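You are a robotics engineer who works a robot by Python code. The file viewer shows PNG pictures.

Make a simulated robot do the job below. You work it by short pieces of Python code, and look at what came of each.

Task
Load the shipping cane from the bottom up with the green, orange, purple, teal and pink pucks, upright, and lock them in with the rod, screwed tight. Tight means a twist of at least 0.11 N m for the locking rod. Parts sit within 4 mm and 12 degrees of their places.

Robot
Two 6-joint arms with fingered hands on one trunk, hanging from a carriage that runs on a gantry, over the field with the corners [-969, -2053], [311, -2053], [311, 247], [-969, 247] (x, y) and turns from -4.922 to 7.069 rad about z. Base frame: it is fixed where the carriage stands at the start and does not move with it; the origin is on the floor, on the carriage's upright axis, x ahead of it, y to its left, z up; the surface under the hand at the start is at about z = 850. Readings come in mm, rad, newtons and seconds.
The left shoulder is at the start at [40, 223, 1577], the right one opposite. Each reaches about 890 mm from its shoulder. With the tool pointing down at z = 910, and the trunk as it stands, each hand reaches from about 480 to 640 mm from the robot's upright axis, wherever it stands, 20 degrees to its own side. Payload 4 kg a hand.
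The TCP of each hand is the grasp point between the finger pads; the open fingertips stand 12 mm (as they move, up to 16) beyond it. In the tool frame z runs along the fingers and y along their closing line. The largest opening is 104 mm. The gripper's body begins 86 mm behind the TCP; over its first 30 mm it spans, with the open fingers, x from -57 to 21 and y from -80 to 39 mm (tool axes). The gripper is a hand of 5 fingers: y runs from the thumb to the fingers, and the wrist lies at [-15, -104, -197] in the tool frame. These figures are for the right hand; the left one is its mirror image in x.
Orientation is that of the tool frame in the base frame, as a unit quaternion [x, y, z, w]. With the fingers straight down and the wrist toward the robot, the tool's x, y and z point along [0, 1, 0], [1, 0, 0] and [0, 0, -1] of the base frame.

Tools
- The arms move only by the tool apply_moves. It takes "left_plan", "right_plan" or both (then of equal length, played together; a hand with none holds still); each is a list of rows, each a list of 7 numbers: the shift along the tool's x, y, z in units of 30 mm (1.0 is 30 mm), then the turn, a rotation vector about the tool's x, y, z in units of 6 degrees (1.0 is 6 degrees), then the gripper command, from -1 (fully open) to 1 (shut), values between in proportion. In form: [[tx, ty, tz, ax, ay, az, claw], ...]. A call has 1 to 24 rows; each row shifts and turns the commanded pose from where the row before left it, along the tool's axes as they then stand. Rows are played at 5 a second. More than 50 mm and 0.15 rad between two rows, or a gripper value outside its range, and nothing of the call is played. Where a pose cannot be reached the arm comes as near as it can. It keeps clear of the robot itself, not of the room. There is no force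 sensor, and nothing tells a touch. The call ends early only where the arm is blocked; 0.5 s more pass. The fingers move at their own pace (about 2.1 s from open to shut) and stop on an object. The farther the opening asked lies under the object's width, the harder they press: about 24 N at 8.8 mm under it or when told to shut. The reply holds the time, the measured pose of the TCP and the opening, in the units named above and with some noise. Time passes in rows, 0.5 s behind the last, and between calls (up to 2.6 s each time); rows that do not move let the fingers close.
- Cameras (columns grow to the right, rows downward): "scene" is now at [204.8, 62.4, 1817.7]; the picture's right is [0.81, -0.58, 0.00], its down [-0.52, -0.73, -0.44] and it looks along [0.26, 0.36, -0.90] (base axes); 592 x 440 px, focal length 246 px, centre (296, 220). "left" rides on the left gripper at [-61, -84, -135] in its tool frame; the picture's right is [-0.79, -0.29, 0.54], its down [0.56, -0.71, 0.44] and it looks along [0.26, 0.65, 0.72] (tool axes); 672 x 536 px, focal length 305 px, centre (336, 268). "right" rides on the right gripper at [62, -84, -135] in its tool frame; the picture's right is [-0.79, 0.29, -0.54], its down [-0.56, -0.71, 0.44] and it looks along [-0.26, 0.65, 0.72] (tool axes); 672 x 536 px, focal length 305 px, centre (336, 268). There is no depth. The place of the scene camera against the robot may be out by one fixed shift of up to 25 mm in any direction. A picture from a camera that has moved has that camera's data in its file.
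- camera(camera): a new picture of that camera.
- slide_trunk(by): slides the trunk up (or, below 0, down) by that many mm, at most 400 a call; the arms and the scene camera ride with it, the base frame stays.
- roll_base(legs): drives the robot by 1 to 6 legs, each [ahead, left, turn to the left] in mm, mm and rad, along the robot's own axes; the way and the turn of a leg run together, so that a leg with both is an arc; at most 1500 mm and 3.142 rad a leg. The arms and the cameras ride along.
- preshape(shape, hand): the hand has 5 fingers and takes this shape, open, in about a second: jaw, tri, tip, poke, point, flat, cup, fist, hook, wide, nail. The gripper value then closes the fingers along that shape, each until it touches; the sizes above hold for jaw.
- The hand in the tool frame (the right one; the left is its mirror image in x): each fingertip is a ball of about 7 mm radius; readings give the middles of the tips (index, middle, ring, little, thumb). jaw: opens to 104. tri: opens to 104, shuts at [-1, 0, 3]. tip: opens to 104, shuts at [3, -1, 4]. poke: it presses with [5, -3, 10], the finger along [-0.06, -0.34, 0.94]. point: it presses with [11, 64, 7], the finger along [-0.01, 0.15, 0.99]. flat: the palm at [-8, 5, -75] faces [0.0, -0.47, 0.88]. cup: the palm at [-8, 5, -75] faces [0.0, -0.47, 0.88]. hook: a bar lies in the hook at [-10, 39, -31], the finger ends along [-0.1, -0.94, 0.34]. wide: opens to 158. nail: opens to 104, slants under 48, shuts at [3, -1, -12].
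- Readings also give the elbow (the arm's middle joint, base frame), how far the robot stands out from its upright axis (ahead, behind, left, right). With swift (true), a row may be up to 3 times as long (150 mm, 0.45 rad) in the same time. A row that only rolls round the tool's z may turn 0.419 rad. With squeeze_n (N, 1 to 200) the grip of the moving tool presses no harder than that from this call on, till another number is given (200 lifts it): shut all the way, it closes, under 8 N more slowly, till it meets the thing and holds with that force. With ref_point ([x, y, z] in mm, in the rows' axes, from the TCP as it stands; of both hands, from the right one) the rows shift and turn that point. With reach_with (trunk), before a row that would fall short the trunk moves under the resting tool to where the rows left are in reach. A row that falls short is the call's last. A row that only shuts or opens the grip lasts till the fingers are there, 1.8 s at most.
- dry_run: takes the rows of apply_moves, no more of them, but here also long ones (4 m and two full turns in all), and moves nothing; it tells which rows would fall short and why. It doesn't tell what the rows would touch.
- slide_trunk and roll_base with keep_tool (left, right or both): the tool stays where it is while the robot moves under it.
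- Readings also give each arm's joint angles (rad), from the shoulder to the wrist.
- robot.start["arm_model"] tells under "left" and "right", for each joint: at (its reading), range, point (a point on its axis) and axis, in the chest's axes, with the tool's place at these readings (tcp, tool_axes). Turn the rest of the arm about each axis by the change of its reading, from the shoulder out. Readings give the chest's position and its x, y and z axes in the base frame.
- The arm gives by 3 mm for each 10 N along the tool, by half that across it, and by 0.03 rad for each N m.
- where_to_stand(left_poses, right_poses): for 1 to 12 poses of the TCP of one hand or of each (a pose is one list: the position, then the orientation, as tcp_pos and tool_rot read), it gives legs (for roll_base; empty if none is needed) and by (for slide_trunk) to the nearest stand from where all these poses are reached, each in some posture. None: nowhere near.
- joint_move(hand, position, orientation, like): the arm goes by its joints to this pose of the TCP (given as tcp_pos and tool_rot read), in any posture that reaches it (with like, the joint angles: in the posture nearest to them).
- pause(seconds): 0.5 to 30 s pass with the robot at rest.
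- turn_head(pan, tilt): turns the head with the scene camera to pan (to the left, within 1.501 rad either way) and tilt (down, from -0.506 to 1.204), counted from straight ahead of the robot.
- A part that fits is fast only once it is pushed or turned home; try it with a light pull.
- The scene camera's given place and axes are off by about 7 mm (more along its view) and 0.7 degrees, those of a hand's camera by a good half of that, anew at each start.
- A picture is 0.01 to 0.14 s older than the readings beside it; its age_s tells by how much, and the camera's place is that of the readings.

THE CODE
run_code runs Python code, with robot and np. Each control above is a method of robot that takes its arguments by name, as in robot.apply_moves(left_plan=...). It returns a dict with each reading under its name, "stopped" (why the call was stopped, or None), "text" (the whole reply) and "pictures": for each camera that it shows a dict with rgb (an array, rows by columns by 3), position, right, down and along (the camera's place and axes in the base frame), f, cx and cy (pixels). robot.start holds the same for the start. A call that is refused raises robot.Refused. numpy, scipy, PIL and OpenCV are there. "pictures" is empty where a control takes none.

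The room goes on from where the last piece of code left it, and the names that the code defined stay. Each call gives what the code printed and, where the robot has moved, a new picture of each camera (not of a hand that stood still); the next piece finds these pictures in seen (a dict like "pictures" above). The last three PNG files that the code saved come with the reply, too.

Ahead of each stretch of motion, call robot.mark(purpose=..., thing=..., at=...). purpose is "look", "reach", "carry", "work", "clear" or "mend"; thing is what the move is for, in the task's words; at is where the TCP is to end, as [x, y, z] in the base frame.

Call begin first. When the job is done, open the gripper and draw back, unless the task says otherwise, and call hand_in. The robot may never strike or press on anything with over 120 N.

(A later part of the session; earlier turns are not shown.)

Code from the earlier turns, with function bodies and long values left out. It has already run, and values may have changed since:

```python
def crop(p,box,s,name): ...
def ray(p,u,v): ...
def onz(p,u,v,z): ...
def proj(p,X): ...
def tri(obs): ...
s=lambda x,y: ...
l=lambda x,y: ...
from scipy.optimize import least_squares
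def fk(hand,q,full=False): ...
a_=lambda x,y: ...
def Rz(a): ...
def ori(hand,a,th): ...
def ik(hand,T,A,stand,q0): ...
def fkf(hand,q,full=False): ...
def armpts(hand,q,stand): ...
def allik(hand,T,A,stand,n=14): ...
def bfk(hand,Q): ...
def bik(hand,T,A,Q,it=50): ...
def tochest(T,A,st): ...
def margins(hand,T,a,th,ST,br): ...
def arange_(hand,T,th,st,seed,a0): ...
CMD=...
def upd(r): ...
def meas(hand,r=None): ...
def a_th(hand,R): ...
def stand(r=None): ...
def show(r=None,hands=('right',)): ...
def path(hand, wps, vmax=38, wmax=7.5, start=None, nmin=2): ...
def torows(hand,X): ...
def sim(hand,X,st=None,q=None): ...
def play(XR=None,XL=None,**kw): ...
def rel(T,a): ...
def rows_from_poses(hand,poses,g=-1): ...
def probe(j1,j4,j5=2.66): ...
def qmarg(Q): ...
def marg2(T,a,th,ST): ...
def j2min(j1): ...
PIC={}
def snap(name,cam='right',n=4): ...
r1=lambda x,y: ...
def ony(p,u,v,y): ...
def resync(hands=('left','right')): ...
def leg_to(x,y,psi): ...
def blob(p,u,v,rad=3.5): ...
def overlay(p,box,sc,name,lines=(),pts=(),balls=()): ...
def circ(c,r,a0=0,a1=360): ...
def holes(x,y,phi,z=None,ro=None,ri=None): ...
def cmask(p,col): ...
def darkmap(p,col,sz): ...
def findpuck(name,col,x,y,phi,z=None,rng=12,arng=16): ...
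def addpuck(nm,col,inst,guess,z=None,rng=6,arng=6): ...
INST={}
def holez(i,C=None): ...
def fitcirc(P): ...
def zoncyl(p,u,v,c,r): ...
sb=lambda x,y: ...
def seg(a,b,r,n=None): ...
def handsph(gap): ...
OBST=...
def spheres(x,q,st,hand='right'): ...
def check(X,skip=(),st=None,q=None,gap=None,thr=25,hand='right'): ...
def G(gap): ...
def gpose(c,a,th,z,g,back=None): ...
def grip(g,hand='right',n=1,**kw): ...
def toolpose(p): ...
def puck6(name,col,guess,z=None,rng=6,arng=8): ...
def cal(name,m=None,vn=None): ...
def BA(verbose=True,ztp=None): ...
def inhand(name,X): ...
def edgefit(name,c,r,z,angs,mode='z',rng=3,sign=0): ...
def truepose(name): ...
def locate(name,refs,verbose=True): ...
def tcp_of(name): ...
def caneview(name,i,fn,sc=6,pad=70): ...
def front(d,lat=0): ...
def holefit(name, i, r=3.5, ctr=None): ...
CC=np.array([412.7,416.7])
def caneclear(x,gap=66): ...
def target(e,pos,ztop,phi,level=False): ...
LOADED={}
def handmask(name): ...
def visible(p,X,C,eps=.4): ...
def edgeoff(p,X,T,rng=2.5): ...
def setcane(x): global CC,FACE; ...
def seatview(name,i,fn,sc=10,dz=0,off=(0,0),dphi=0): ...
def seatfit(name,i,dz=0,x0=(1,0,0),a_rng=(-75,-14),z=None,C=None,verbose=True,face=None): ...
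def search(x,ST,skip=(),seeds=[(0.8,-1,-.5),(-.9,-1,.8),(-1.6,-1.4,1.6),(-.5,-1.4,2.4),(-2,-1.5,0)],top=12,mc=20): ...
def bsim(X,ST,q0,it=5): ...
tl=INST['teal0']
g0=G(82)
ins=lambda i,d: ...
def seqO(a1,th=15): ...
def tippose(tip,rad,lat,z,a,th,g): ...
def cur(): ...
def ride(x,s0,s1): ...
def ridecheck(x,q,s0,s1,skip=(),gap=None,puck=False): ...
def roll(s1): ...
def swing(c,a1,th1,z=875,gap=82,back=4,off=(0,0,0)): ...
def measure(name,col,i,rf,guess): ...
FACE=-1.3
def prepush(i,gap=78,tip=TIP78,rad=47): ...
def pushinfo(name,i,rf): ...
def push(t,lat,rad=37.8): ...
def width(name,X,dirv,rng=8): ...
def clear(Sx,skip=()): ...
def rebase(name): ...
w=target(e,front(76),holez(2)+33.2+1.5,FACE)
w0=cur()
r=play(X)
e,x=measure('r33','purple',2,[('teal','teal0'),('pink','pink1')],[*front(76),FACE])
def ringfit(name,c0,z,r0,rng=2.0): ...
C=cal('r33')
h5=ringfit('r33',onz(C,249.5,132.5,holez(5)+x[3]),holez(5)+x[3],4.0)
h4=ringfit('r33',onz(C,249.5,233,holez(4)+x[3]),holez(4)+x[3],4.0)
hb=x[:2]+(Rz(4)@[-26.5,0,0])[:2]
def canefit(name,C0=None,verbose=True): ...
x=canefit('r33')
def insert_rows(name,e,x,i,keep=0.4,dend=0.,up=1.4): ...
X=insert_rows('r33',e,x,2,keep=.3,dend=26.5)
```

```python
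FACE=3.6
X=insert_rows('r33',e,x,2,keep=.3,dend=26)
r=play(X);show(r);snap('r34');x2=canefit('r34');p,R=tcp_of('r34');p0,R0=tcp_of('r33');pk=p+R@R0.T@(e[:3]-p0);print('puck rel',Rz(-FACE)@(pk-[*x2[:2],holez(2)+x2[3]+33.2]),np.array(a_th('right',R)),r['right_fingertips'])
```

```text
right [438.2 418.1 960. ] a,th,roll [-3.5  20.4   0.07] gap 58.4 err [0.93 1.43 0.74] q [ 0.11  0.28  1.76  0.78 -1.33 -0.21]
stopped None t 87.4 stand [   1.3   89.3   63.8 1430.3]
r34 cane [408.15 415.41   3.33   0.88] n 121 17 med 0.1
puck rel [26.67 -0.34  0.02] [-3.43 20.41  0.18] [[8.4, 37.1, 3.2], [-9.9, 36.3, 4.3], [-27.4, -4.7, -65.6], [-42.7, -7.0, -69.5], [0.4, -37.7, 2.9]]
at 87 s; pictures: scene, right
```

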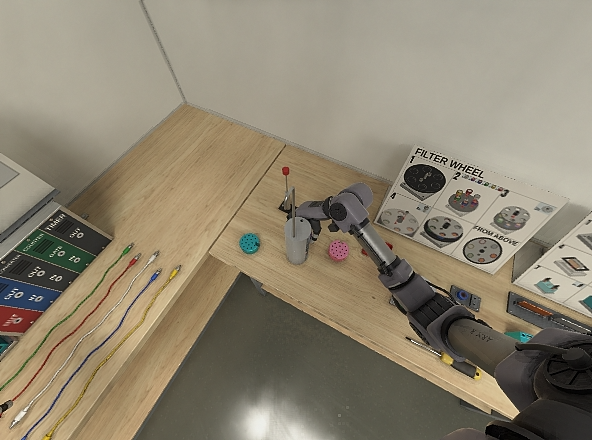

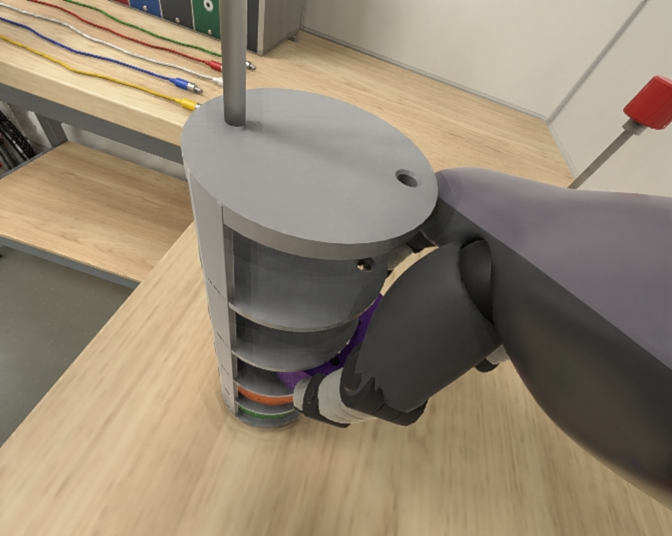

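```python
def prepush(i,out,gap=78,tip=(10,46,4.3),th=42):
    w0=cur();w0[5]=G(gap);w=np.array(tippose(tip,out+46,0,holez(i)+18.5,FACE-7,th,G(gap)))
    m=w0+[*(Rz(FACE)@[33,-2,0])[:2],0,0,(th-w0[4])*.35,0]
    X=path('right',[m,w],start=w0,vmax=30)
    pc=front(out);cl=[]
    for x_ in X:
        H=handsph(gap);P=H[:,:3]@ori('right',*x_[3:5]).T+x_[:3];dr=np.hypot(*(P[:,:2]-pc).T)-33;dz=np.maximum(P[:,2]-holez(i)-33,holez(i)-P[:,2]);cl.append(round((np.hypot(np.maximum(dr,0),np.maximum(dz,0))-H[:,3]).min(),1))
    print('clear of puck',cl);return X
X=prepush(2,26.7);check(X)
robot.mark(purpose='reach',thing='purple puck',at=[float(v) for v in X[-1][:3]])
r=grip(G(78));r=play(X);show(r)
snap('r35');locate('r35',[('pink','pink1')]);x=canefit('r35');p,R=tcp_of('r35');tip=p+R@r['right_fingertips'][0];t=Rz(-x[2])@(tip-[*x[:2],0]);print('tip',t)
sf=seatfit('r35',2,x[3],(26.7,0,0),C=x,face=x[2],a_rng=(-120,-85))
print(puck6('r35','purple',[*(x[:2]+(Rz(x[2])@[26.7,0,0])[:2]),x[2]],z=holez(2)+33.2,rng=3,arng=4))
crop(PIC['r35'],(200,170,380,350),6,'a.png')
```

```text
clear of puck [np.float64(5.3), np.float64(14.7), np.float64(12.2), np.float64(7.4), np.float64(6.6)]
5 rows ikerr 0.0 margin 0.45 at 0 dq 0.2 {'h:cane': (12, 0)} qend [ 0.18  0.55  1.41  1.44 -1.31 -0.33]
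right [489.3 372.1 950.5] a,th,roll [-2.94 42.35 -0.03] gap 79.0 err [ 0.79 -0.2   0.83] q [ 0.19  0.55  1.4   1.44 -1.32 -0.34]
stopped None t 90.4 stand [   1.3   89.3   63.8 1430.3]
r35 vn [ 0.12 -0.4  -0.43 -0.    0.03  0.04] n [9] rms px 0.05
r35 cane [407.57 415.22   4.27  -0.33] n 256 59 med 0.1
tip [ 72.89  -1.85 954.  ]
r35 shelf 2 out,lat,dphi [27.3  -1.13 -1.71] notch lat at hole -1.96 med 0.14
(array([434.78, 416.6 , 967.81,   1.64,   0.02,   0.02]), 1, np.float64(0.0))
at 90 s; pictures: scene, right, a.png
```

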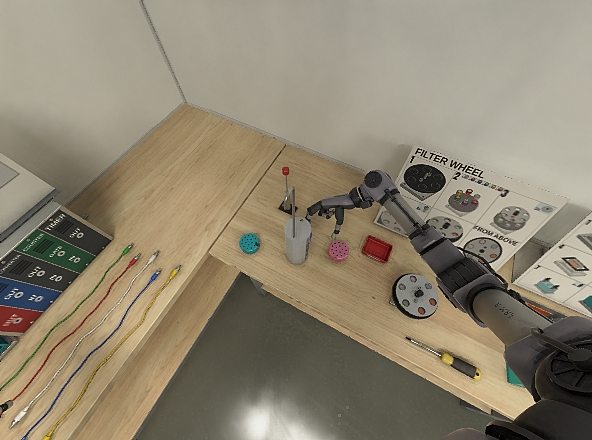

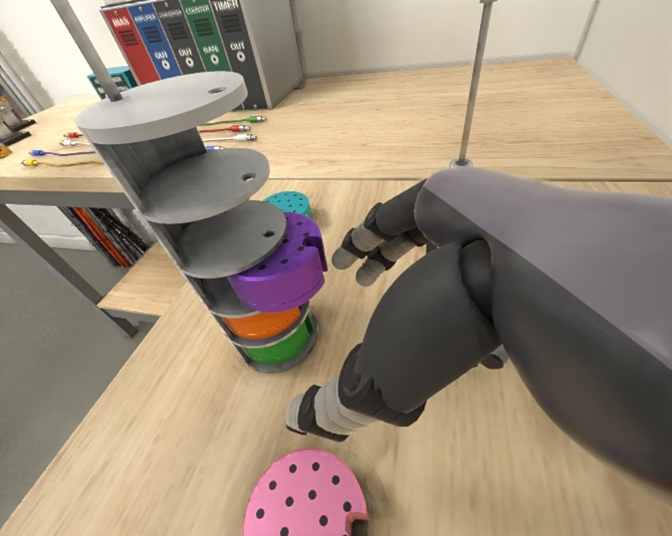

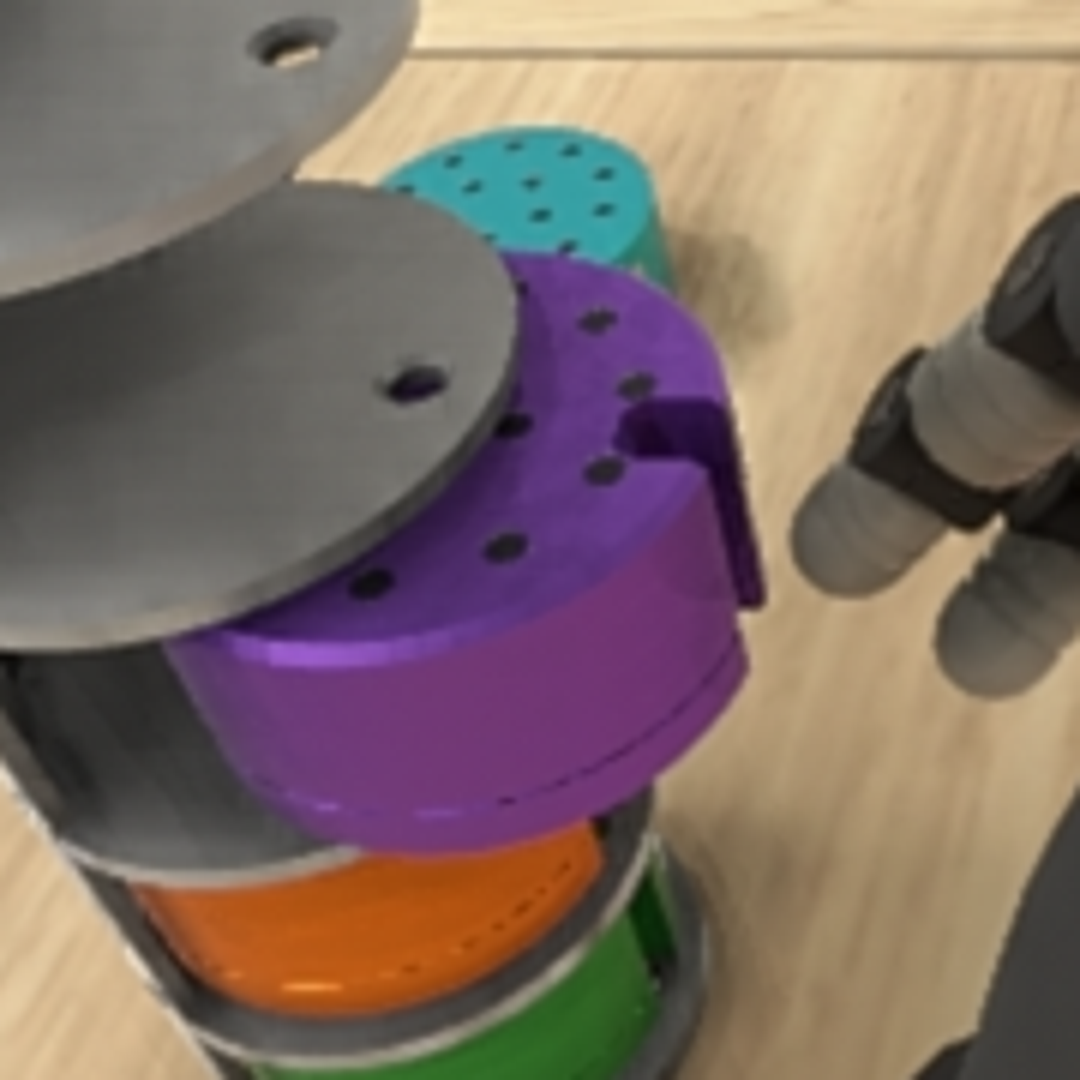

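```python
C=cal('r35');uv=np.array([blob(C,200+a/6,170+b/6,3.5) for a,b in [(597,320),(604,470),(505,547),(372,583)]]);ks=[1,10,9,8]
rs=least_squares(lambda v:(proj(C,holes(*v,holez(2)+33.2+x[3])[ks])-uv).ravel(),[435,416.6,2]);pe=rs.x;print(pe,rs.fun)
x[2]=3.8;setcane(x);t=Rz(-x[2])@(tip-[*x[:2],0]);pr=Rz(-FACE)@[*(pe[:2]-x[:2]),0];nl=pr[1]+np.radians(pe[2]-FACE)*37.8;print('tip',t,'puck',pr,'dphi',pe[2]-FACE,'notch lat',nl)
w0=cur();pts=[(pr[0]+39.5,nl),(pr[0]+33,nl),(53,nl*.7),(45,nl*.3),(40,0),(38,0)]
X=np.array([w0+[*(Rz(FACE)@[d-t[0],l_-t[1],0]),0,0,0] for d,l_ in pts]);print(X)
robot.mark(purpose='work',thing='purple puck',at=[float(v) for v in X[-1][:3]])
r=play(X);show(r);LOADED[2]='purple';snap('r36');locate('r36',[('pink','pink1')]);x=canefit('r36')
p,R=tcp_of('r36');tip=p+R@r['right_fingertips'][0];print(r['right_fingertips'][0],Rz(-FACE)@(tip-[*x[:2],0]))
print(edgefit('r36',x[:2],33,holez(2)+.8+x[3],[-90,-75,-60,-45,-30],'r',rng=2.5));crop(PIC['r36'],(200,170,380,350),6,'a.png')
```

```text
[433.93 416.34   3.83] [ 0.07 -0.17 -0.01 -0.06  0.05 -0.05 -0.11  0.21]
tip [ 72.9   -1.25 954.  ] puck [26.38 -0.63  0.  ] dphi 0.026534105358317017 notch lat -0.6153189367535228
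[[481.47 372.47 949.67  -3.4   42.    -0.5 ]
 [474.98 372.04 949.67  -3.4   42.    -0.5 ]
 [468.6  371.8  949.67  -3.4   42.    -0.5 ]
 [460.61 371.52 949.67  -3.4   42.    -0.5 ]
 [455.6  371.37 949.67  -3.4   42.    -0.5 ]
 [453.61 371.24 949.67  -3.4   42.    -0.5 ]]
right [455.4 371.5 951.8] a,th,roll [-2.9  42.2  -0.13] gap 76.9 err [1.79 0.26 2.13] q [ 0.11  0.52  1.54  1.4  -1.28 -0.26]
stopped None t 92.1 stand [   1.4   89.4   63.8 1430.3]
r36 vn [-1.48  0.13  0.27  0.   -0.12  0.03] n [7] rms px 0.16
r36 cane [407.74 415.     3.6    0.28] n 292 83 med 0.14
[9.7, 45.2, 2.5] [ 40.75  -0.29 956.13]
[31.8 32.  32.4 33.1 33.7]
at 92 s; pictures: scene, right, a.png
```

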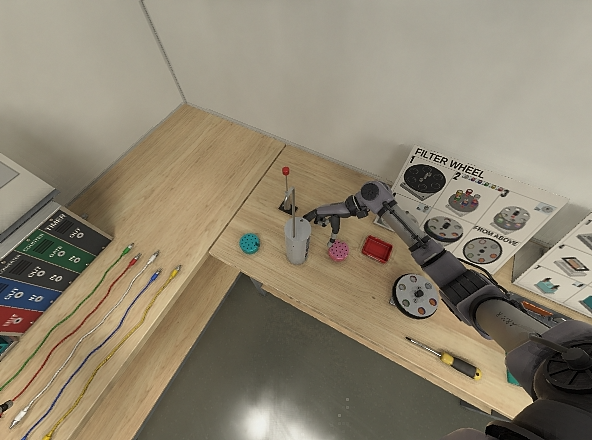

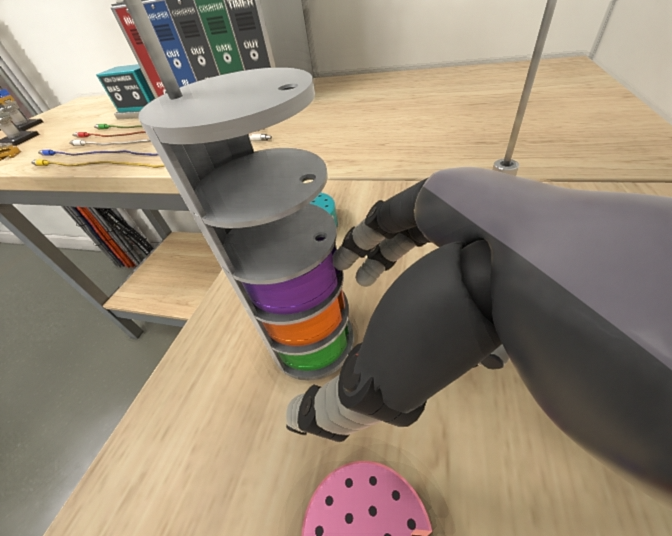

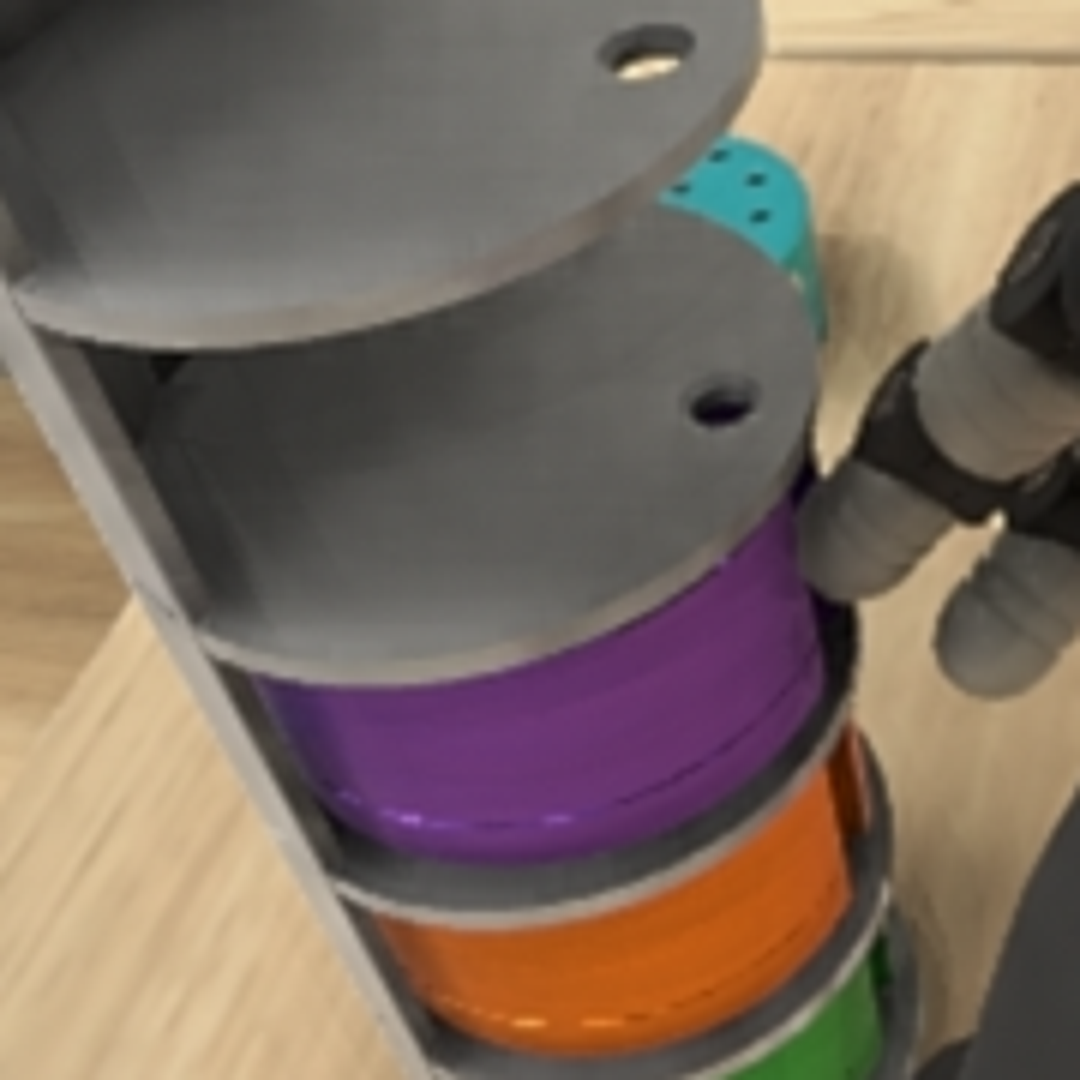

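```python
w0=cur();X=np.array([w0+[*(Rz(FACE)@[-1.7,0,0]),0,0,0]])
r=play(X);show(r);snap('r37');locate('r37',[('pink','pink1')]);x=canefit('r37')
p,R=tcp_of('r37');tip=p+R@r['right_fingertips'][0];print(r['right_fingertips'][0],Rz(-FACE)@(tip-[*x[:2],0]))
for k in range(3): print(edgefit('r37',x[:2],33,holez(k)+.8+x[3],[-90,-75,-60,-45,-30],'r',rng=2.))
```

```text
right [454.9 372.1 950.7] a,th,roll [-3.15 42.2  -0.11] gap 78.9 err [2.99 0.98 1.03] q [ 0.1   0.52  1.54  1.39 -1.28 -0.26]
stopped None t 92.8 stand [   1.5    89.3    63.79 1430.3 ]
r37 vn [-0.93 -0.46 -0.04  0.04 -0.16 -0.04] n [7] rms px 0.23
r37 cane [407.41 414.99   3.95  -0.43] n 213 53 med 0.1
[10.2, 45.7, 4.4] [ 37.26   0.29 953.99]
[31.6  32.1  31.9  32.15 32.95]
[31.65 31.75 32.25 32.6  33.2 ]
[32.2  32.05 31.95 32.15 32.55]
at 93 s; pictures: scene
```

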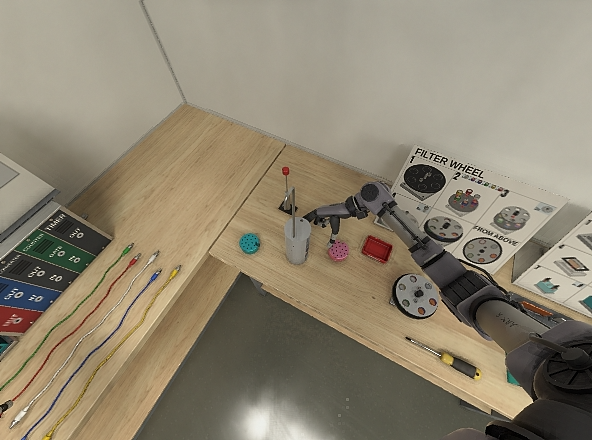

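```python
setcane([407.6,415.1,3.8]);pk1=INST['pink1'];w0=cur()
def insp(i,d,th): return gpose(front(d),FACE-6,th,holez(i)+25.5,g0,2.5)
def pushp(i,rad,th=42): return tippose((10,46,4.3),rad,0,holez(i)+18.5,FACE-7,th,g0)
res={}
ST=np.array([(x,y,p,z) for x in range(-160,41,30) for y in (40,80,120,160,200,240) for p in range(60,97,6) for z in (1430,1470)],float)
for th in (30,):
    xt=gpose(tl,-85.5,th,874,g0,2.5)
    seq=[path('right',[[380,295,960,-35,th,g0],[292,420,945,-70,th,g0],[345,560,912,-84,th,g0],xt],start=insp(3,76,th))[::-1],path('right',[insp(3,15,th),pushp(3,60),pushp(3,38)],start=insp(3,76,th)),
     path('right',[gpose(pk1,2.5,th,874,g0,2.5)],start=pushp(3,60)),path('right',[insp(4,76,th)],start=gpose(pk1,2.5,th,874,g0,2.5)),path('right',[insp(4,15,th),pushp(4,60),pushp(4,38)],start=insp(4,76,th))]
    print([len(s_) for s_ in seq])
    M,QQ=bsim(np.concatenate(seq),ST,[0,.1,0,1.3,-.5,-.9,1.6]);m=M.min(0)
    for i in np.argsort(-m)[:8]: print(th,ST[i],m[i].round(2),M[:,i].argmin())
    for k in (M>.02).sum(0).argsort()[::-1][:5]: print(ST[k],''.join('#' if v>.02 else '.' for v in M[:,k]))
```

```text
[17, 6, 6, 8, 6]
30 [-100.   40.   78. 1470.] 0.08 5
30 [-130.   80.   72. 1430.] 0.06 4
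30 [-130.   40.   72. 1430.] 0.04 4
30 [-100.  120.   72. 1470.] 0.02 4
30 [ -40.   40.   84. 1470.] 0.02 6
30 [ -70.   80.   78. 1470.] 0.01 5
30 [-130.  160.   66. 1430.] 0.01 12
30 [ -70.   40.   78. 1470.] 0.0 5
[-130.   40.   72. 1430.] ###########################################
[-130.   80.   72. 1430.] ###########################################
[-100.   40.   78. 1470.] ###########################################
[-100.  120.   72. 1470.] ###########################################
[-130.   40.   78. 1430.] #############.#############################
at 93 s; pictures: none, as the robot has not moved
```

```python
HOLE=CC+(Rz(FACE)@[28,0,0])[:2]
ST=np.array([(x,y,p,z) for x in range(40,241,40) for y in (80,120,160,200,240) for p in range(30,79,8) for z in (1490,1540,1590)],float)
ST=ST[np.hypot(ST[:,0]-341,ST[:,1]-411)>300]
th=35;seed=[0,.3,0,1.6,1.0,-1.2,-.3]
As=np.arange(0,91,7.5);Mp,_=bsim([[*HOLE,1073,a,th,0] for a in As],ST,seed);Mn,_=bsim([[*HOLE,1073,-a,th,0] for a in As],ST,seed)
hi=np.cumprod(Mp>.03,0).sum(0)*7.5-7.5;lo=-(np.cumprod(Mn>.03,0).sum(0)*7.5-7.5)
def rodm(a):
    seq=np.concatenate([path('right',[[553,532,1290,a,th,0]],start=[553,532,1073,a,th,0]),path('right',[[*HOLE,1290,a,th,0]],start=[553,532,1290,a,th,0]),path('right',[[*HOLE,1073,a,th,0]],start=[*HOLE,1290,a,th,0])])
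    return bsim(seq,ST,seed)[0].min(0)
mr=np.array([rodm(a) for a in (-15,0,15)])
def lmarg(T,a,th_):
    Tc,Ac=tochest(T,ori('left',a,th_),ST);best=np.full(len(ST),-1.)
    for sd in [(0,-.8,0),(-.9,-1,.5),(2.2,.9,-2.2),(-2.2,.9,2.2),(1.2,1.2,-1.2)]:
        Q,e=bik('left',Tc,Ac,np.tile([0,.1,0,1.4,*sd],(len(ST),1)).astype(float),26);m=qmarg(Q);m[e>3e-3]=-1;best=np.maximum(best,m)
    return best
LA=[(a,t) for a in (110,135,160) for t in (50,70)]
ml=np.array([lmarg([*CC,975],a,t) for a,t in LA])
ok=(ml.max(0)>.04)&(mr.max(0)>.02)
print(ok.sum(),(ml.max(0)>.04).sum(),(mr.max(0)>.02).sum())
for i in np.argsort(-(hi-lo)*ok)[:14]: print(ST[i],lo[i],hi[i],mr[:,i],ml[:,i])
print();ok=(ml.max(0)>.04)
for i in np.argsort(-(hi-lo)*ok)[:10]: print(ST[i],lo[i],hi[i],mr[:,i],ml[:,i])
```

```text
7 209 130
[ 120.   80.   62. 1590.] -22.5 75.0 [ 0.09  0.17 -1.  ] [-0.01 -1.   -0.08  0.05 -0.2  -0.12]
[ 120.  120.   54. 1590.] -7.5 75.0 [-0.08  0.03 -1.  ] [ 0.04 -1.   -0.04 -0.02 -0.21 -0.1 ]
[  80.   80.   54. 1540.] -15.0 60.0 [ 0.02 -1.   -1.  ] [ 0.07 -1.   -0.05 -0.02 -0.17 -0.18]
[  40.   80.   54. 1490.] -30.0 37.5 [ 0.06 -1.   -1.  ] [ 0.03  0.07 -0.11 -0.07 -1.   -0.25]
[  80.  120.   54. 1540.] -22.5 37.5 [ 0.08  0.04 -1.  ] [-0.01  0.04 -0.1  -0.07 -0.24 -0.24]
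[  80.   80.   54. 1590.] -15.0 45.0 [ 0.03 -1.   -1.  ] [ 0.04 -1.   -0.05  0.08 -0.21 -0.09]
[  40.  120.   46. 1540.] -15.0 45.0 [ 0.05 -1.   -1.  ] [ 0.04  0.1  -0.06 -0.05 -0.2  -0.21]
[ 240.   80.   54. 1490.] 7.5 -7.5 [-1. -1. -1.] [0.26 0.25 0.24 0.22 0.01 0.06]
[ 240.   80.   54. 1540.] 7.5 -7.5 [-1. -1. -1.] [0.24 0.24 0.21 0.21 0.07 0.1 ]
[ 240.   80.   54. 1590.] 7.5 -7.5 [-1. -1. -1.] [0.22 0.25 0.18 0.21 0.04 0.14]
[ 240.   80.   62. 1490.] 7.5 -7.5 [-1. -1. -1.] [0.14 0.16 0.13 0.14 0.02 0.01]
[ 240.   80.   62. 1540.] 7.5 -7.5 [-1. -1. -1.] [0.14 0.12 0.12 0.13 0.   0.01]
[ 240.   80.   62. 1590.] 7.5 -7.5 [-1. -1. -1.] [ 0.14 -1.    0.1   0.12 -0.01  0.06]
[ 240.   80.   70. 1490.] 7.5 -7.5 [-1. -1. -1.] [ 0.03  0.1   0.02  0.05 -0.08 -0.05]

[ 120.   80.   62. 1590.] -22.5 75.0 [ 0.09  0.17 -1.  ] [-0.01 -1.   -0.08  0.05 -0.2  -0.12]
[ 120.  120.   54. 1590.] -7.5 75.0 [-0.08  0.03 -1.  ] [ 0.04 -1.   -0.04 -0.02 -0.21 -0.1 ]
[  80.   80.   54. 1540.] -15.0 60.0 [ 0.02 -1.   -1.  ] [ 0.07 -1.   -0.05 -0.02 -0.17 -0.18]
[  40.  200.   38. 1590.] -22.5 45.0 [ 0.02 -1.   -1.  ] [-0.01  0.06 -0.12 -0.06 -1.   -0.11]
[  40.   80.   54. 1490.] -30.0 37.5 [ 0.06 -1.   -1.  ] [ 0.03  0.07 -0.11 -0.07 -1.   -0.25]
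[  40.  120.   46. 1540.] -15.0 45.0 [ 0.05 -1.   -1.  ] [ 0.04  0.1  -0.06 -0.05 -0.2  -0.21]
[  80.   80.   54. 1590.] -15.0 45.0 [ 0.03 -1.   -1.  ] [ 0.04 -1.   -0.05  0.08 -0.21 -0.09]
[  80.  120.   54. 1540.] -22.5 37.5 [ 0.08  0.04 -1.  ] [-0.01  0.04 -0.1  -0.07 -0.24 -0.24]
[  40.   80.   46. 1490.] -7.5 45.0 [-1. -1. -1.] [ 0.1   0.11  0.    0.01 -1.   -0.18]
[  80.   80.   54. 1490.] -15.0 30.0 [-1. -1. -1.] [ 0.04  0.05 -0.05 -0.03 -1.   -0.19]
at 93 s; pictures: none, as the robot has not moved
```

```python
ST=np.array([(x,y,p,z) for x in range(0,201,40) for y in (0,40,80,120,160,200) for p in range(46,79,8) for z in (1480,1540,1600)],float)
ST=ST[np.hypot(ST[:,0]-341,ST[:,1]-411)>300]
RNG={}
for th in (35,52):
    As=np.arange(0,106,7.5);Mp,_=bsim([[*HOLE,1073,a,th,0] for a in As],ST,seed);Mn,_=bsim([[*HOLE,1073,-a,th,0] for a in As],ST,seed)
    RNG[th]=(-(np.cumprod(Mn>.03,0).sum(0)*7.5-7.5),np.cumprod(Mp>.03,0).sum(0)*7.5-7.5)
LB=[([*CC,985],a,t) for a in (100,125) for t in (55,80)]+[([*CC,920],a,t) for a in (100,125) for t in (55,)]
LH=[([345,411,1275],a,t) for a in (100,130) for t in (40,70,90)]
LS=[([381,413,1120],a,t) for a in (100,130) for t in (60,85)]
for nm,LL in (('body',LB),('hook',LH),('shaft',LS)):
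    ml=np.array([lmarg(*v) for v in LL]);ok=ml.max(0)>.04
    for th in RNG:
        lo,hi=RNG[th]
        for i in np.argsort(-(hi-lo)*ok)[:4]: print(nm,th,ST[i],lo[i],hi[i],ml[:,i])
for th in RNG:
    lo,hi=RNG[th]
    for i in np.argsort(-(hi-lo))[:3]: print('free',th,ST[i],lo[i],hi[i])
```

```text
body 35 [  40.    0.   62. 1480.] -37.5 45.0 [-1.   -1.    0.05 -1.   -1.   -1.  ]
body 35 [   0.  120.   46. 1540.] -37.5 37.5 [ 0.05 -1.   -0.04 -1.   -1.   -0.04]
body 35 [  80.   80.   54. 1540.] -15.0 60.0 [ 0.04 -1.   -0.    0.11 -1.   -0.03]
body 35 [ 120.  120.   54. 1600.] -7.5 67.5 [ 0.05 -1.   -0.   -1.   -1.   -1.  ]
body 52 [  80.  120.   54. 1540.] -45.0 45.0 [ 0.07 -1.   -0.06 -0.01 -1.   -0.03]
body 52 [  80.   80.   62. 1480.] -52.5 30.0 [ 0.04 -1.   -0.11 -0.01 -1.   -0.06]
body 52 [  40.   80.   54. 1480.] -45.0 37.5 [ 0.07 -1.   -0.05  0.03 -1.   -0.01]
body 52 [   0.  120.   46. 1480.] -52.5 22.5 [ 0.08 -1.   -0.07 -0.02 -0.02 -0.04]
hook 35 [ 120.    0.   78. 1600.] -45.0 60.0 [-0.09  0.05 -1.   -0.23 -0.09 -0.07]
hook 35 [ 120.   40.   70. 1600.] -37.5 67.5 [-0.06  0.04  0.07 -0.19 -0.26 -0.05]
hook 35 [  40.    0.   70. 1540.] -60.0 45.0 [-0.05  0.05  0.02 -1.   -1.   -0.21]
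hook 35 [  80.   40.   70. 1600.] -52.5 52.5 [-0.11  0.01  0.05 -1.   -1.   -0.12]
hook 52 [ 160.    0.   78. 1540.] -45.0 60.0 [-0.04  0.05  0.07 -1.   -1.   -0.14]
hook 52 [ 200.   40.   78. 1600.] -37.5 60.0 [-0.06  0.04  0.06 -0.13 -0.2  -0.08]
hook 52 [ 120.    0.   78. 1600.] -60.0 30.0 [-0.09  0.05 -1.   -0.23 -0.09 -0.07]
hook 52 [ 120.   40.   70. 1600.] -52.5 37.5 [-0.06  0.04  0.07 -0.19 -0.26 -0.05]
shaft 35 [   0.   40.   62. 1480.] -52.5 52.5 [ 0.05 -1.   -0.15 -0.1 ]
shaft 35 [ 160.   40.   70. 1600.] -22.5 75.0 [ 0.11 -1.   -0.02  0.04]
shaft 35 [  80.   80.   62. 1600.] -37.5 60.0 [ 0.05 -1.   -0.09 -0.05]
shaft 35 [ 160.    0.   70. 1540.] -15.0 75.0 [ 0.15 -1.    0.03  0.07]
shaft 52 [ 160.  120.   62. 1600.] -37.5 60.0 [ 0.01  0.1  -0.    0.01]
shaft 52 [ 120.  160.   54. 1600.] -45.0 52.5 [ 0.01  0.04 -0.04 -0.03]
shaft 52 [  80.    0.   70. 1480.] -52.5 45.0 [ 0.04 -1.   -0.09 -0.04]
shaft 52 [ 200.    0.   78. 1540.] -30.0 60.0 [ 0.08 -1.   -0.01  0.04]
free 35 [   0.  200.   78. 1600.] -105.0 67.5
free 35 [   0.   80.   78. 1600.] -105.0 67.5
free 35 [   0.  160.   78. 1540.] -105.0 60.0
free 52 [   0.   80.   78. 1480.] -105.0 37.5
free 52 [   0.   80.   78. 1540.] -105.0 37.5
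free 52 [   0.  200.   62. 1600.] -105.0 37.5
at 93 s; pictures: none, as the robot has not moved
```

```python
th=30;w0=cur();s3=stand()
ST=np.array([(x,y,p,1430) for x in range(-30,61,30) for y in (80,120,160,200) for p in range(62,87,6)],float)
seq=np.concatenate([path('right',[insp(3,76,th)],start=[440,270,975,-45,th,g0]),path('right',[insp(3,15,th),pushp(3,60),pushp(3,38)],start=insp(3,76,th)),path('right',[gpose(pk1,2.5,th,874,g0,2.5)],start=pushp(3,60)),path('right',[insp(4,76,th)],start=gpose(pk1,2.5,th,874,g0,2.5)),path('right',[insp(4,15,th),pushp(4,60),pushp(4,38)],start=insp(4,76,th))])
m1=bsim(seq,ST,seed)[0].min(0)
out=[]
for z in (1560,1620):
    S2=ST.copy();S2[:,3]=z;ST_=ST;ST=S2;th=35
    mr=np.array([rodm(a) for a in (-20,0,15)]);As=np.arange(0,106,7.5);Mp,_=bsim([[*HOLE,1073,a,th,0] for a in As],ST,seed);Mn,_=bsim([[*HOLE,1073,-a,th,0] for a in As],ST,seed)
    lo,hi=-(np.cumprod(Mn>.03,0).sum(0)*7.5-7.5),np.cumprod(Mp>.03,0).sum(0)*7.5-7.5
    for i in np.argsort(-np.minimum(m1,mr.max(0))-(hi-lo)/1000)[:6]: print(ST[i],m1[i].round(2),mr[:,i],lo[i],hi[i])
    ST=ST_
th=30
P1=[400,245,950,-45,th,g0]
XA=path('right',[w0+[22,0,3,0,0,0],[470,320,955,-18,38,g0],P1]);qA=check(XA)
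xt=gpose(tl,-85.5,th,874,g0,2.5)
for s4 in [(-130,200,70,s3[3]),(-150,190,70,s3[3]),(-130,170,74,s3[3])]:
    x1=ride(P1,s3,s4);print(s4,x1,ridecheck(P1,qA,s3,s4))
    XB=path('right',[[305,500,935,-72,th,g0],[354,568,910,-84,th,g0],xt],start=x1);check(XB,st=s4,q=qA)
```

```text
[ -30.   80.   68. 1560.] 0.4 [ 0.38 -1.   -1.  ] -90.0 45.0
[ -30.  120.   62. 1560.] 0.38 [ 0.36 -1.   -1.  ] -82.5 52.5
[   0.   80.   62. 1560.] 0.35 [ 0.38 -1.   -1.  ] -67.5 45.0
[   0.  160.   62. 1560.] 0.33 [ 0.19  0.31 -1.  ] -75.0 45.0
[   0.   80.   68. 1560.] 0.34 [ 0.3 -1.  -1. ] -75.0 60.0
[  30.   80.   62. 1560.] 0.3 [ 0.31 -1.   -1.  ] -52.5 52.5
[   0.  120.   68. 1620.] 0.3 [ 0.3 -1.  -1. ] -90.0 52.5
[ -30.  160.   62. 1620.] 0.3 [ 0.28 -1.   -1.  ] -97.5 45.0
[   0.  160.   62. 1620.] 0.33 [ 0.28 -1.   -1.  ] -82.5 52.5
[  30.   80.   74. 1620.] 0.26 [ 0.25 -1.   -1.  ] -82.5 60.0
[  30.   80.   68. 1620.] 0.28 [ 0.32 -1.   -1.  ] -67.5 45.0
[   0.  120.   62. 1620.] 0.32 [ 0.28 -1.   -1.  ] -75.0 37.5
8 rows ikerr 0.0 margin 0.3 at 7 dq 0.33 {'h:cane': (9, 0)} qend [-0.68  0.43  2.21  0.34 -0.68  0.76]
(-130, 200, 70, 1430.3) [249.33 397.87 950.   -38.79  30.    -0.58] {'cane': 11}
10 rows ikerr 0.0 margin 0.15 at 7 dq 0.16 {'h:cane': (8, 5), 'h:teal': (-2, 9), 'h:table': (8, 9)} qend [-0.    0.02  1.4  -0.56 -0.76  1.61]
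(-150, 190, 70, 1430.3) [229.33 387.87 950.   -38.79  30.    -0.58] {'cane': 23}
10 rows ikerr 0.0 margin 0.18 at 9 dq 0.17 {'h:cane': (8, 5), 'h:teal': (-2, 9), 'h:table': (8, 9)} qend [ 0.05  0.05  1.34 -0.53 -0.75  1.61]
(-130, 170, 74, 1430.3) [234.61 393.85 950.   -34.79  30.    -0.58] {'cane': 16}
10 rows ikerr 0.0 margin 0.19 at 9 dq 0.17 {'h:cane': (8, 5), 'h:teal': (-2, 9), 'h:table': (8, 9)} qend [ 0.02  0.06  1.36 -0.57 -0.79  1.69]
at 93 s; pictures: none, as the robot has not moved
```

```python
s4=(-150,185,70,s3[3]);xt=np.array(gpose(tl,-85.5,th,875,g0,3.5))
def okrun(X):
    t=robot.dry_run(right_plan=torows('right',X[:24]))['text']
    if not t.startswith('every'): print(t);raise RuntimeError('not in reach')
    r=play(X);show(r);return r
robot.mark(purpose='reach',thing='teal puck',at=[float(v) for v in xt[:3]])
okrun(XA);roll(s4)
XB=path('right',[[288,500,935,-72,th,g0],[352,568,912,-84,th,g0],xt]);check(XB)
okrun(XB);snap('r38');locate('r38',[('teal','teal0')]);print(tcp_of('r38')[0],np.array(a_th('right',tcp_of('r38')[1])),xt,puck6('r38','teal',tl))
```

```text
right [400.7 244.1 949.8] a,th,roll [-44.77  30.05  -0.09] gap 82.8 err [ 0.7 -0.9 -0.2] q [-0.68  0.44  2.21  0.35 -0.68  0.76]
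stopped None t 94.9 stand [   1.6   89.3   63.8 1430.3]
right [230.9 382.1 949.7] a,th,roll [-38.71  30.1   -0.01] gap 82.8 err [ 1.55  0.44 -0.7 ] q [-0.68  0.45  2.21  0.35 -0.68  0.76]
stopped None t 96.6 stand [-150.3   184.6    69.89 1430.7 ]
10 rows ikerr 0.0 margin 0.15 at 5 dq 0.16 {'h:cane': (21, 5), 'h:teal': (0, 9), 'h:table': (9, 9)} qend [ 0.06  0.05  1.33 -0.53 -0.75  1.61]
right [360.5 571.7 875.3] a,th,roll [-84.83  29.95  -0.21] gap 82.8 err [ 0.8  -1.14  0.3 ] q [ 0.06  0.06  1.34 -0.51 -0.75  1.59]
stopped None t 99.7 stand [-150.5   184.7    69.89 1430.7 ]
r38 vn [-0.31  0.03  1.14  0.03  0.   -0.  ] n [13] rms px 0.04
[360.63 570.79 874.79] [-85.01  30.11  -0.16] [359.7  572.84 875.   -85.5   30.    -0.58] (array([359.32, 576.29, 883.94, -79.87,   0.  ,   0.17]), 13, np.float64(0.03))
at 100 s; pictures: scene, right, left
```

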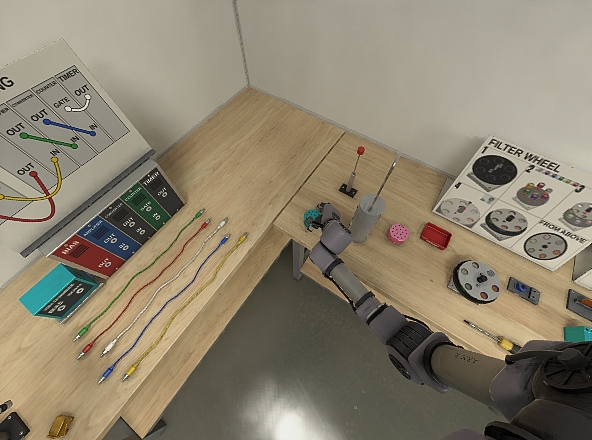

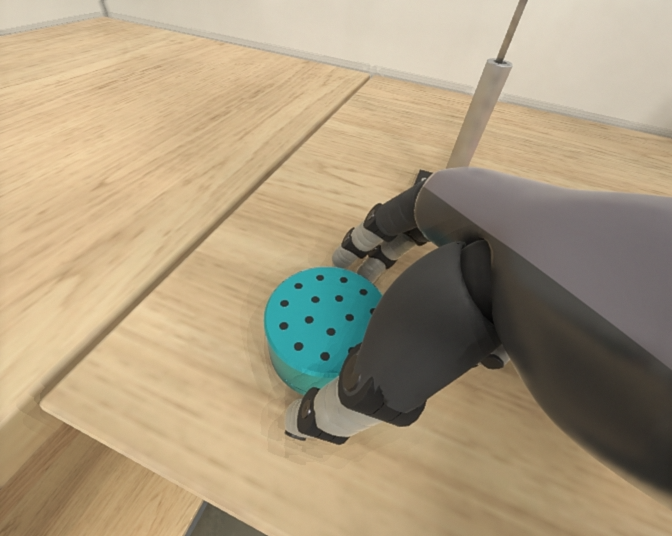

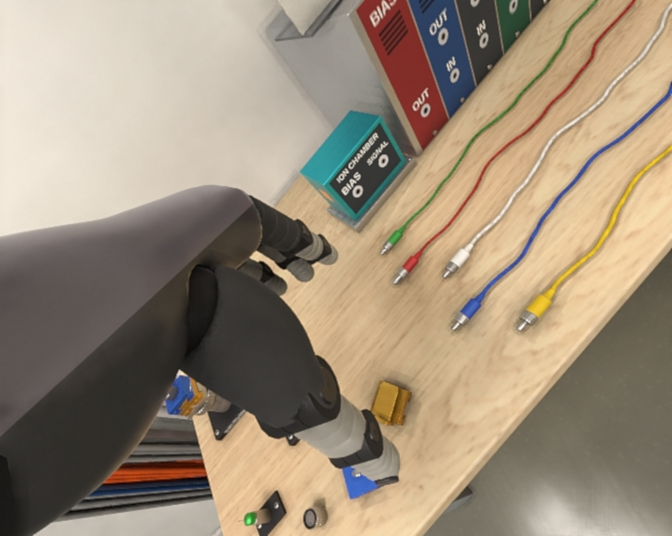

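```python
rebase('r38');xt2=np.array(gpose(tl,-85.3,30,874.8,G(74),3.))
r=play(np.array([xt2]));r=grip(G(54));show(r);print(r['right_fingertips']);snap('r39');e=puck6('r39','teal',tl)[0];print(tcp_of('r39')[0],e)
g=G(54);OBST.pop('teal');s4=stand();s5=(0,130,64,s4[3])
P2=[283,345,975,-52,30,g]
XA=path('right',[[352,570,895,-84,30,g],[290,505,940,-75,30,g],P2]);qA=check(XA,gap=66);x1=ride(P2,s4,s5);print(x1,ridecheck(P2,qA,s4,s5,gap=66,puck=True))
XB=path('right',[[490,350,995,-18,30,g],insp(3,76,30)],start=x1);check(XB,st=s5,q=qA,gap=66)
```

```text
right [359.9 574.2 874.1] a,th,roll [-85.44  29.69  -0.13] gap 57.3 err [ 0.23  0.86 -0.7 ] q [ 0.07  0.05  1.33 -0.53 -0.76  1.6 ]
stopped None t 101.9 stand [-150.6   184.8    69.89 1430.7 ]
[[9.1, 37.2, 3.8], [-9.4, 36.3, 3.9], [-25.9, -7.2, -60.8], [-41.6, -9.8, -66.4], [-0.8, -37.8, 3.1]]
[359.88 573.62 873.99] [359.   575.91 883.09 -79.18  -0.02   0.03]
10 rows ikerr 0.0 margin 0.12 at 3 dq 0.18 {'h:cane': (15, 6), 'h:table': (22, 0)} qend [-0.88  0.71  2.18 -0.12 -0.51  1.56]
[447.75 244.85 975.   -57.89  30.    -0.04] {'cane': 27}
10 rows ikerr 0.0 margin 0.27 at 0 dq 0.33 {} qend [ 0.12  0.58  1.72  1.24 -1.31 -0.16]
at 102 s; pictures: scene, right
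```

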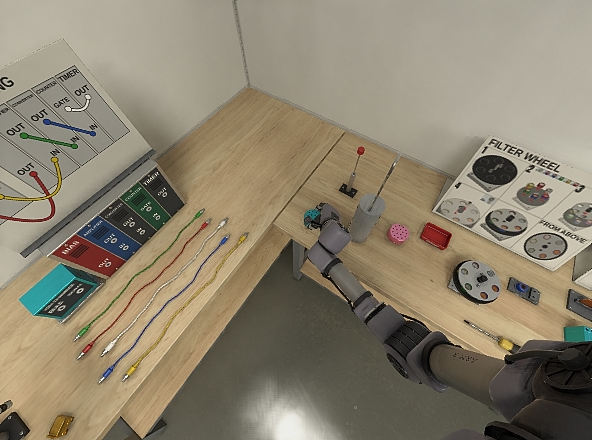

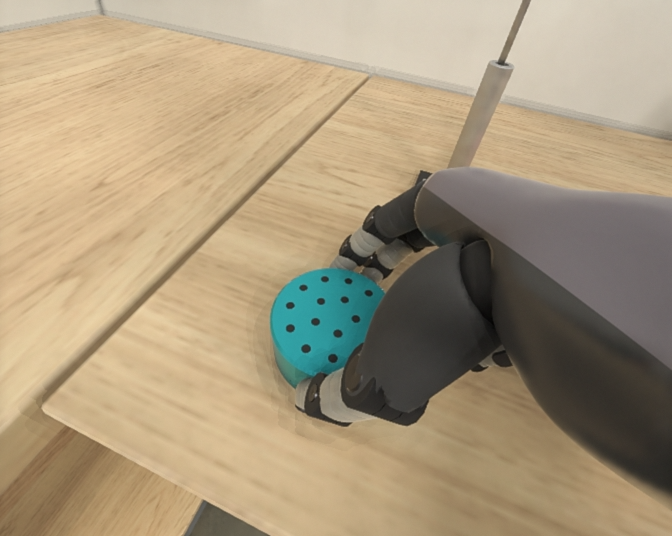

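```python
p0,R0=tcp_of('r39');e_in=R0.T@(e[:3]-p0);dphi_in=e[3]-a_th('right',R0)[0]
def holdpose(d,i,th,up=1.5):
    a=FACE-dphi_in;return [*(np.array([*front(d),holez(i)+33.2+up])-ori('right',a,th)@e_in),a,th,G(54)]
P2=[275,345,975,-52,30,g]
XA=path('right',[[351,570,895,-84,30,g],[283,505,940,-75,30,g],P2]);qA=check(XA,gap=66)
robot.mark(purpose='carry',thing='teal puck',at=[float(v) for v in holdpose(16,3,30)[:3]])
okrun(XA);roll(s5)
w=holdpose(77,3,29.5);XB=path('right',[[492,350,993,-18,30,g],w]);check(XB,gap=66)
okrun(XB);e,x=measure('r40','teal',3,[],[*front(77),FACE])
```

```text
10 rows ikerr 0.0 margin 0.1 at 3 dq 0.18 {'h:cane': (22, 6), 'h:table': (22, 0)} qend [-0.87  0.67  2.2  -0.1  -0.53  1.49]
right [275.3 346.4 976.1] a,th,roll [-52.09  29.65  -0.31] gap 58.5 err [0.3 1.4 1.1] q [-0.86  0.66  2.21 -0.08 -0.56  1.47]
stopped None t 104.4 stand [-150.7   184.8    69.89 1430.7 ]
right [439.3 246.9 976.3] a,th,roll [-57.97  29.76  -0.33] gap 58.5 err [1.06 0.95 0.7 ] q [-0.86  0.66  2.21 -0.08 -0.56  1.47]
stopped None t 106.1 stand [  -1.6   130.1    64.02 1431.3 ]
9 rows ikerr 0.0 margin 0.28 at 0 dq 0.38 {} qend [ 0.12  0.58  1.72  1.23 -1.3  -0.16]
right [487.8 424.2 999.6] a,th,roll [-2.67 29.68 -0.23] gap 58.5 err [0.98 3.39 0.25] q [ 0.13  0.58  1.71  1.22 -1.31 -0.15]
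stopped None t 109.0 stand [  -1.4   130.1    64.02 1431.3 ]
r40 vn [0. 0. 0. 0. 0. 0.] n [] rms px None
r40 cane [408.03 415.03   3.7   -0.58] n 246 69 med 0.1
puck [ 485.14  422.56 1007.02    3.38   -0.04    2.71] 10 0.03 rel out,lat,up [77.44  2.53  0.66] dphi -0.33 tcp [486.37 423.92 998.54] [-2.8  29.78 -0.2 ]
at 109 s; pictures: scene, right, left
```

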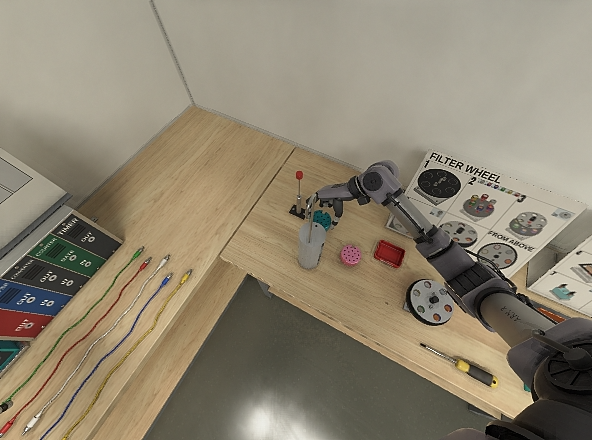

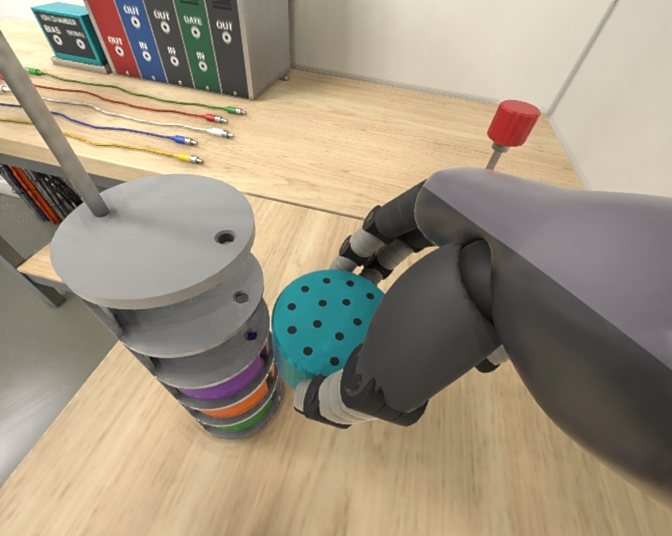

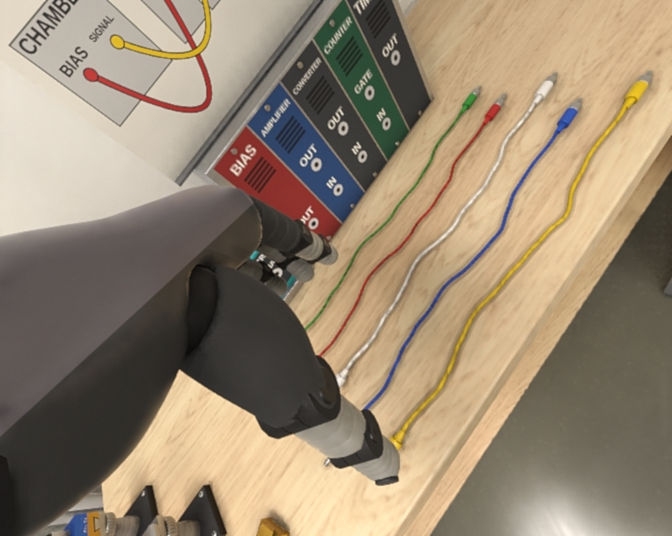

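```python
setcane(x);X=insert_rows('r40',e,x,3,keep=.3,dend=22);print(X);print(caneclear(X[-1]))
r=play(X);show(r);snap('r41');x2=canefit('r41');p,R=tcp_of('r41');p0,R0=tcp_of('r40');pk=p+R@R0.T@(e[:3]-p0);pr=Rz(-FACE)@(pk-[*x2[:2],holez(3)+x2[3]+33.2]);print('puck rel',pr,np.array(a_th('right',R)),r['right_fingertips'])
```

```text
[[485.92 421.35 999.34  -2.48  27.37  -0.04]
 [476.14 420.72 999.34  -2.48  27.37  -0.04]
 [458.74 419.59 999.34  -2.48  27.37  -0.04]
 [442.43 418.54 999.34  -2.48  27.37  -0.04]
 [434.27 418.01 999.34  -2.48  27.37  -0.04]
 [431.55 417.83 998.14  -2.48  27.37  -0.04]]
[(3.7, [0.0, -42.0, -4.0, 8.0]), (3.9, [0.0, -44.0, -10.0, 8.0]), (5.9, [9.0, 40.0, 3.0, 8.0]), (6.0, [10.0, 43.0, -2.0, 8.0])]
right [432.7 415.  999.1] a,th,roll [-2.45 27.18 -0.12] gap 58.5 err [ 1.15 -2.83  0.96] q [ 0.02  0.49  1.91  1.06 -1.32 -0.07]
stopped None t 110.7 stand [  -1.3   130.     64.02 1431.3 ]
r41 cane [408.17 415.54   3.7    0.08] n 74 0 med 0.1
puck rel [22.58 -1.06 -0.09] [-2.38 27.3  -0.2 ] [[9.7, 35.9, 3.9], [-10.2, 36.0, 4.3], [-26.9, -3.3, -66.3], [-43.1, -7.0, -70.7], [0.5, -38.7, 2.9]]
at 111 s; pictures: scene, right
```

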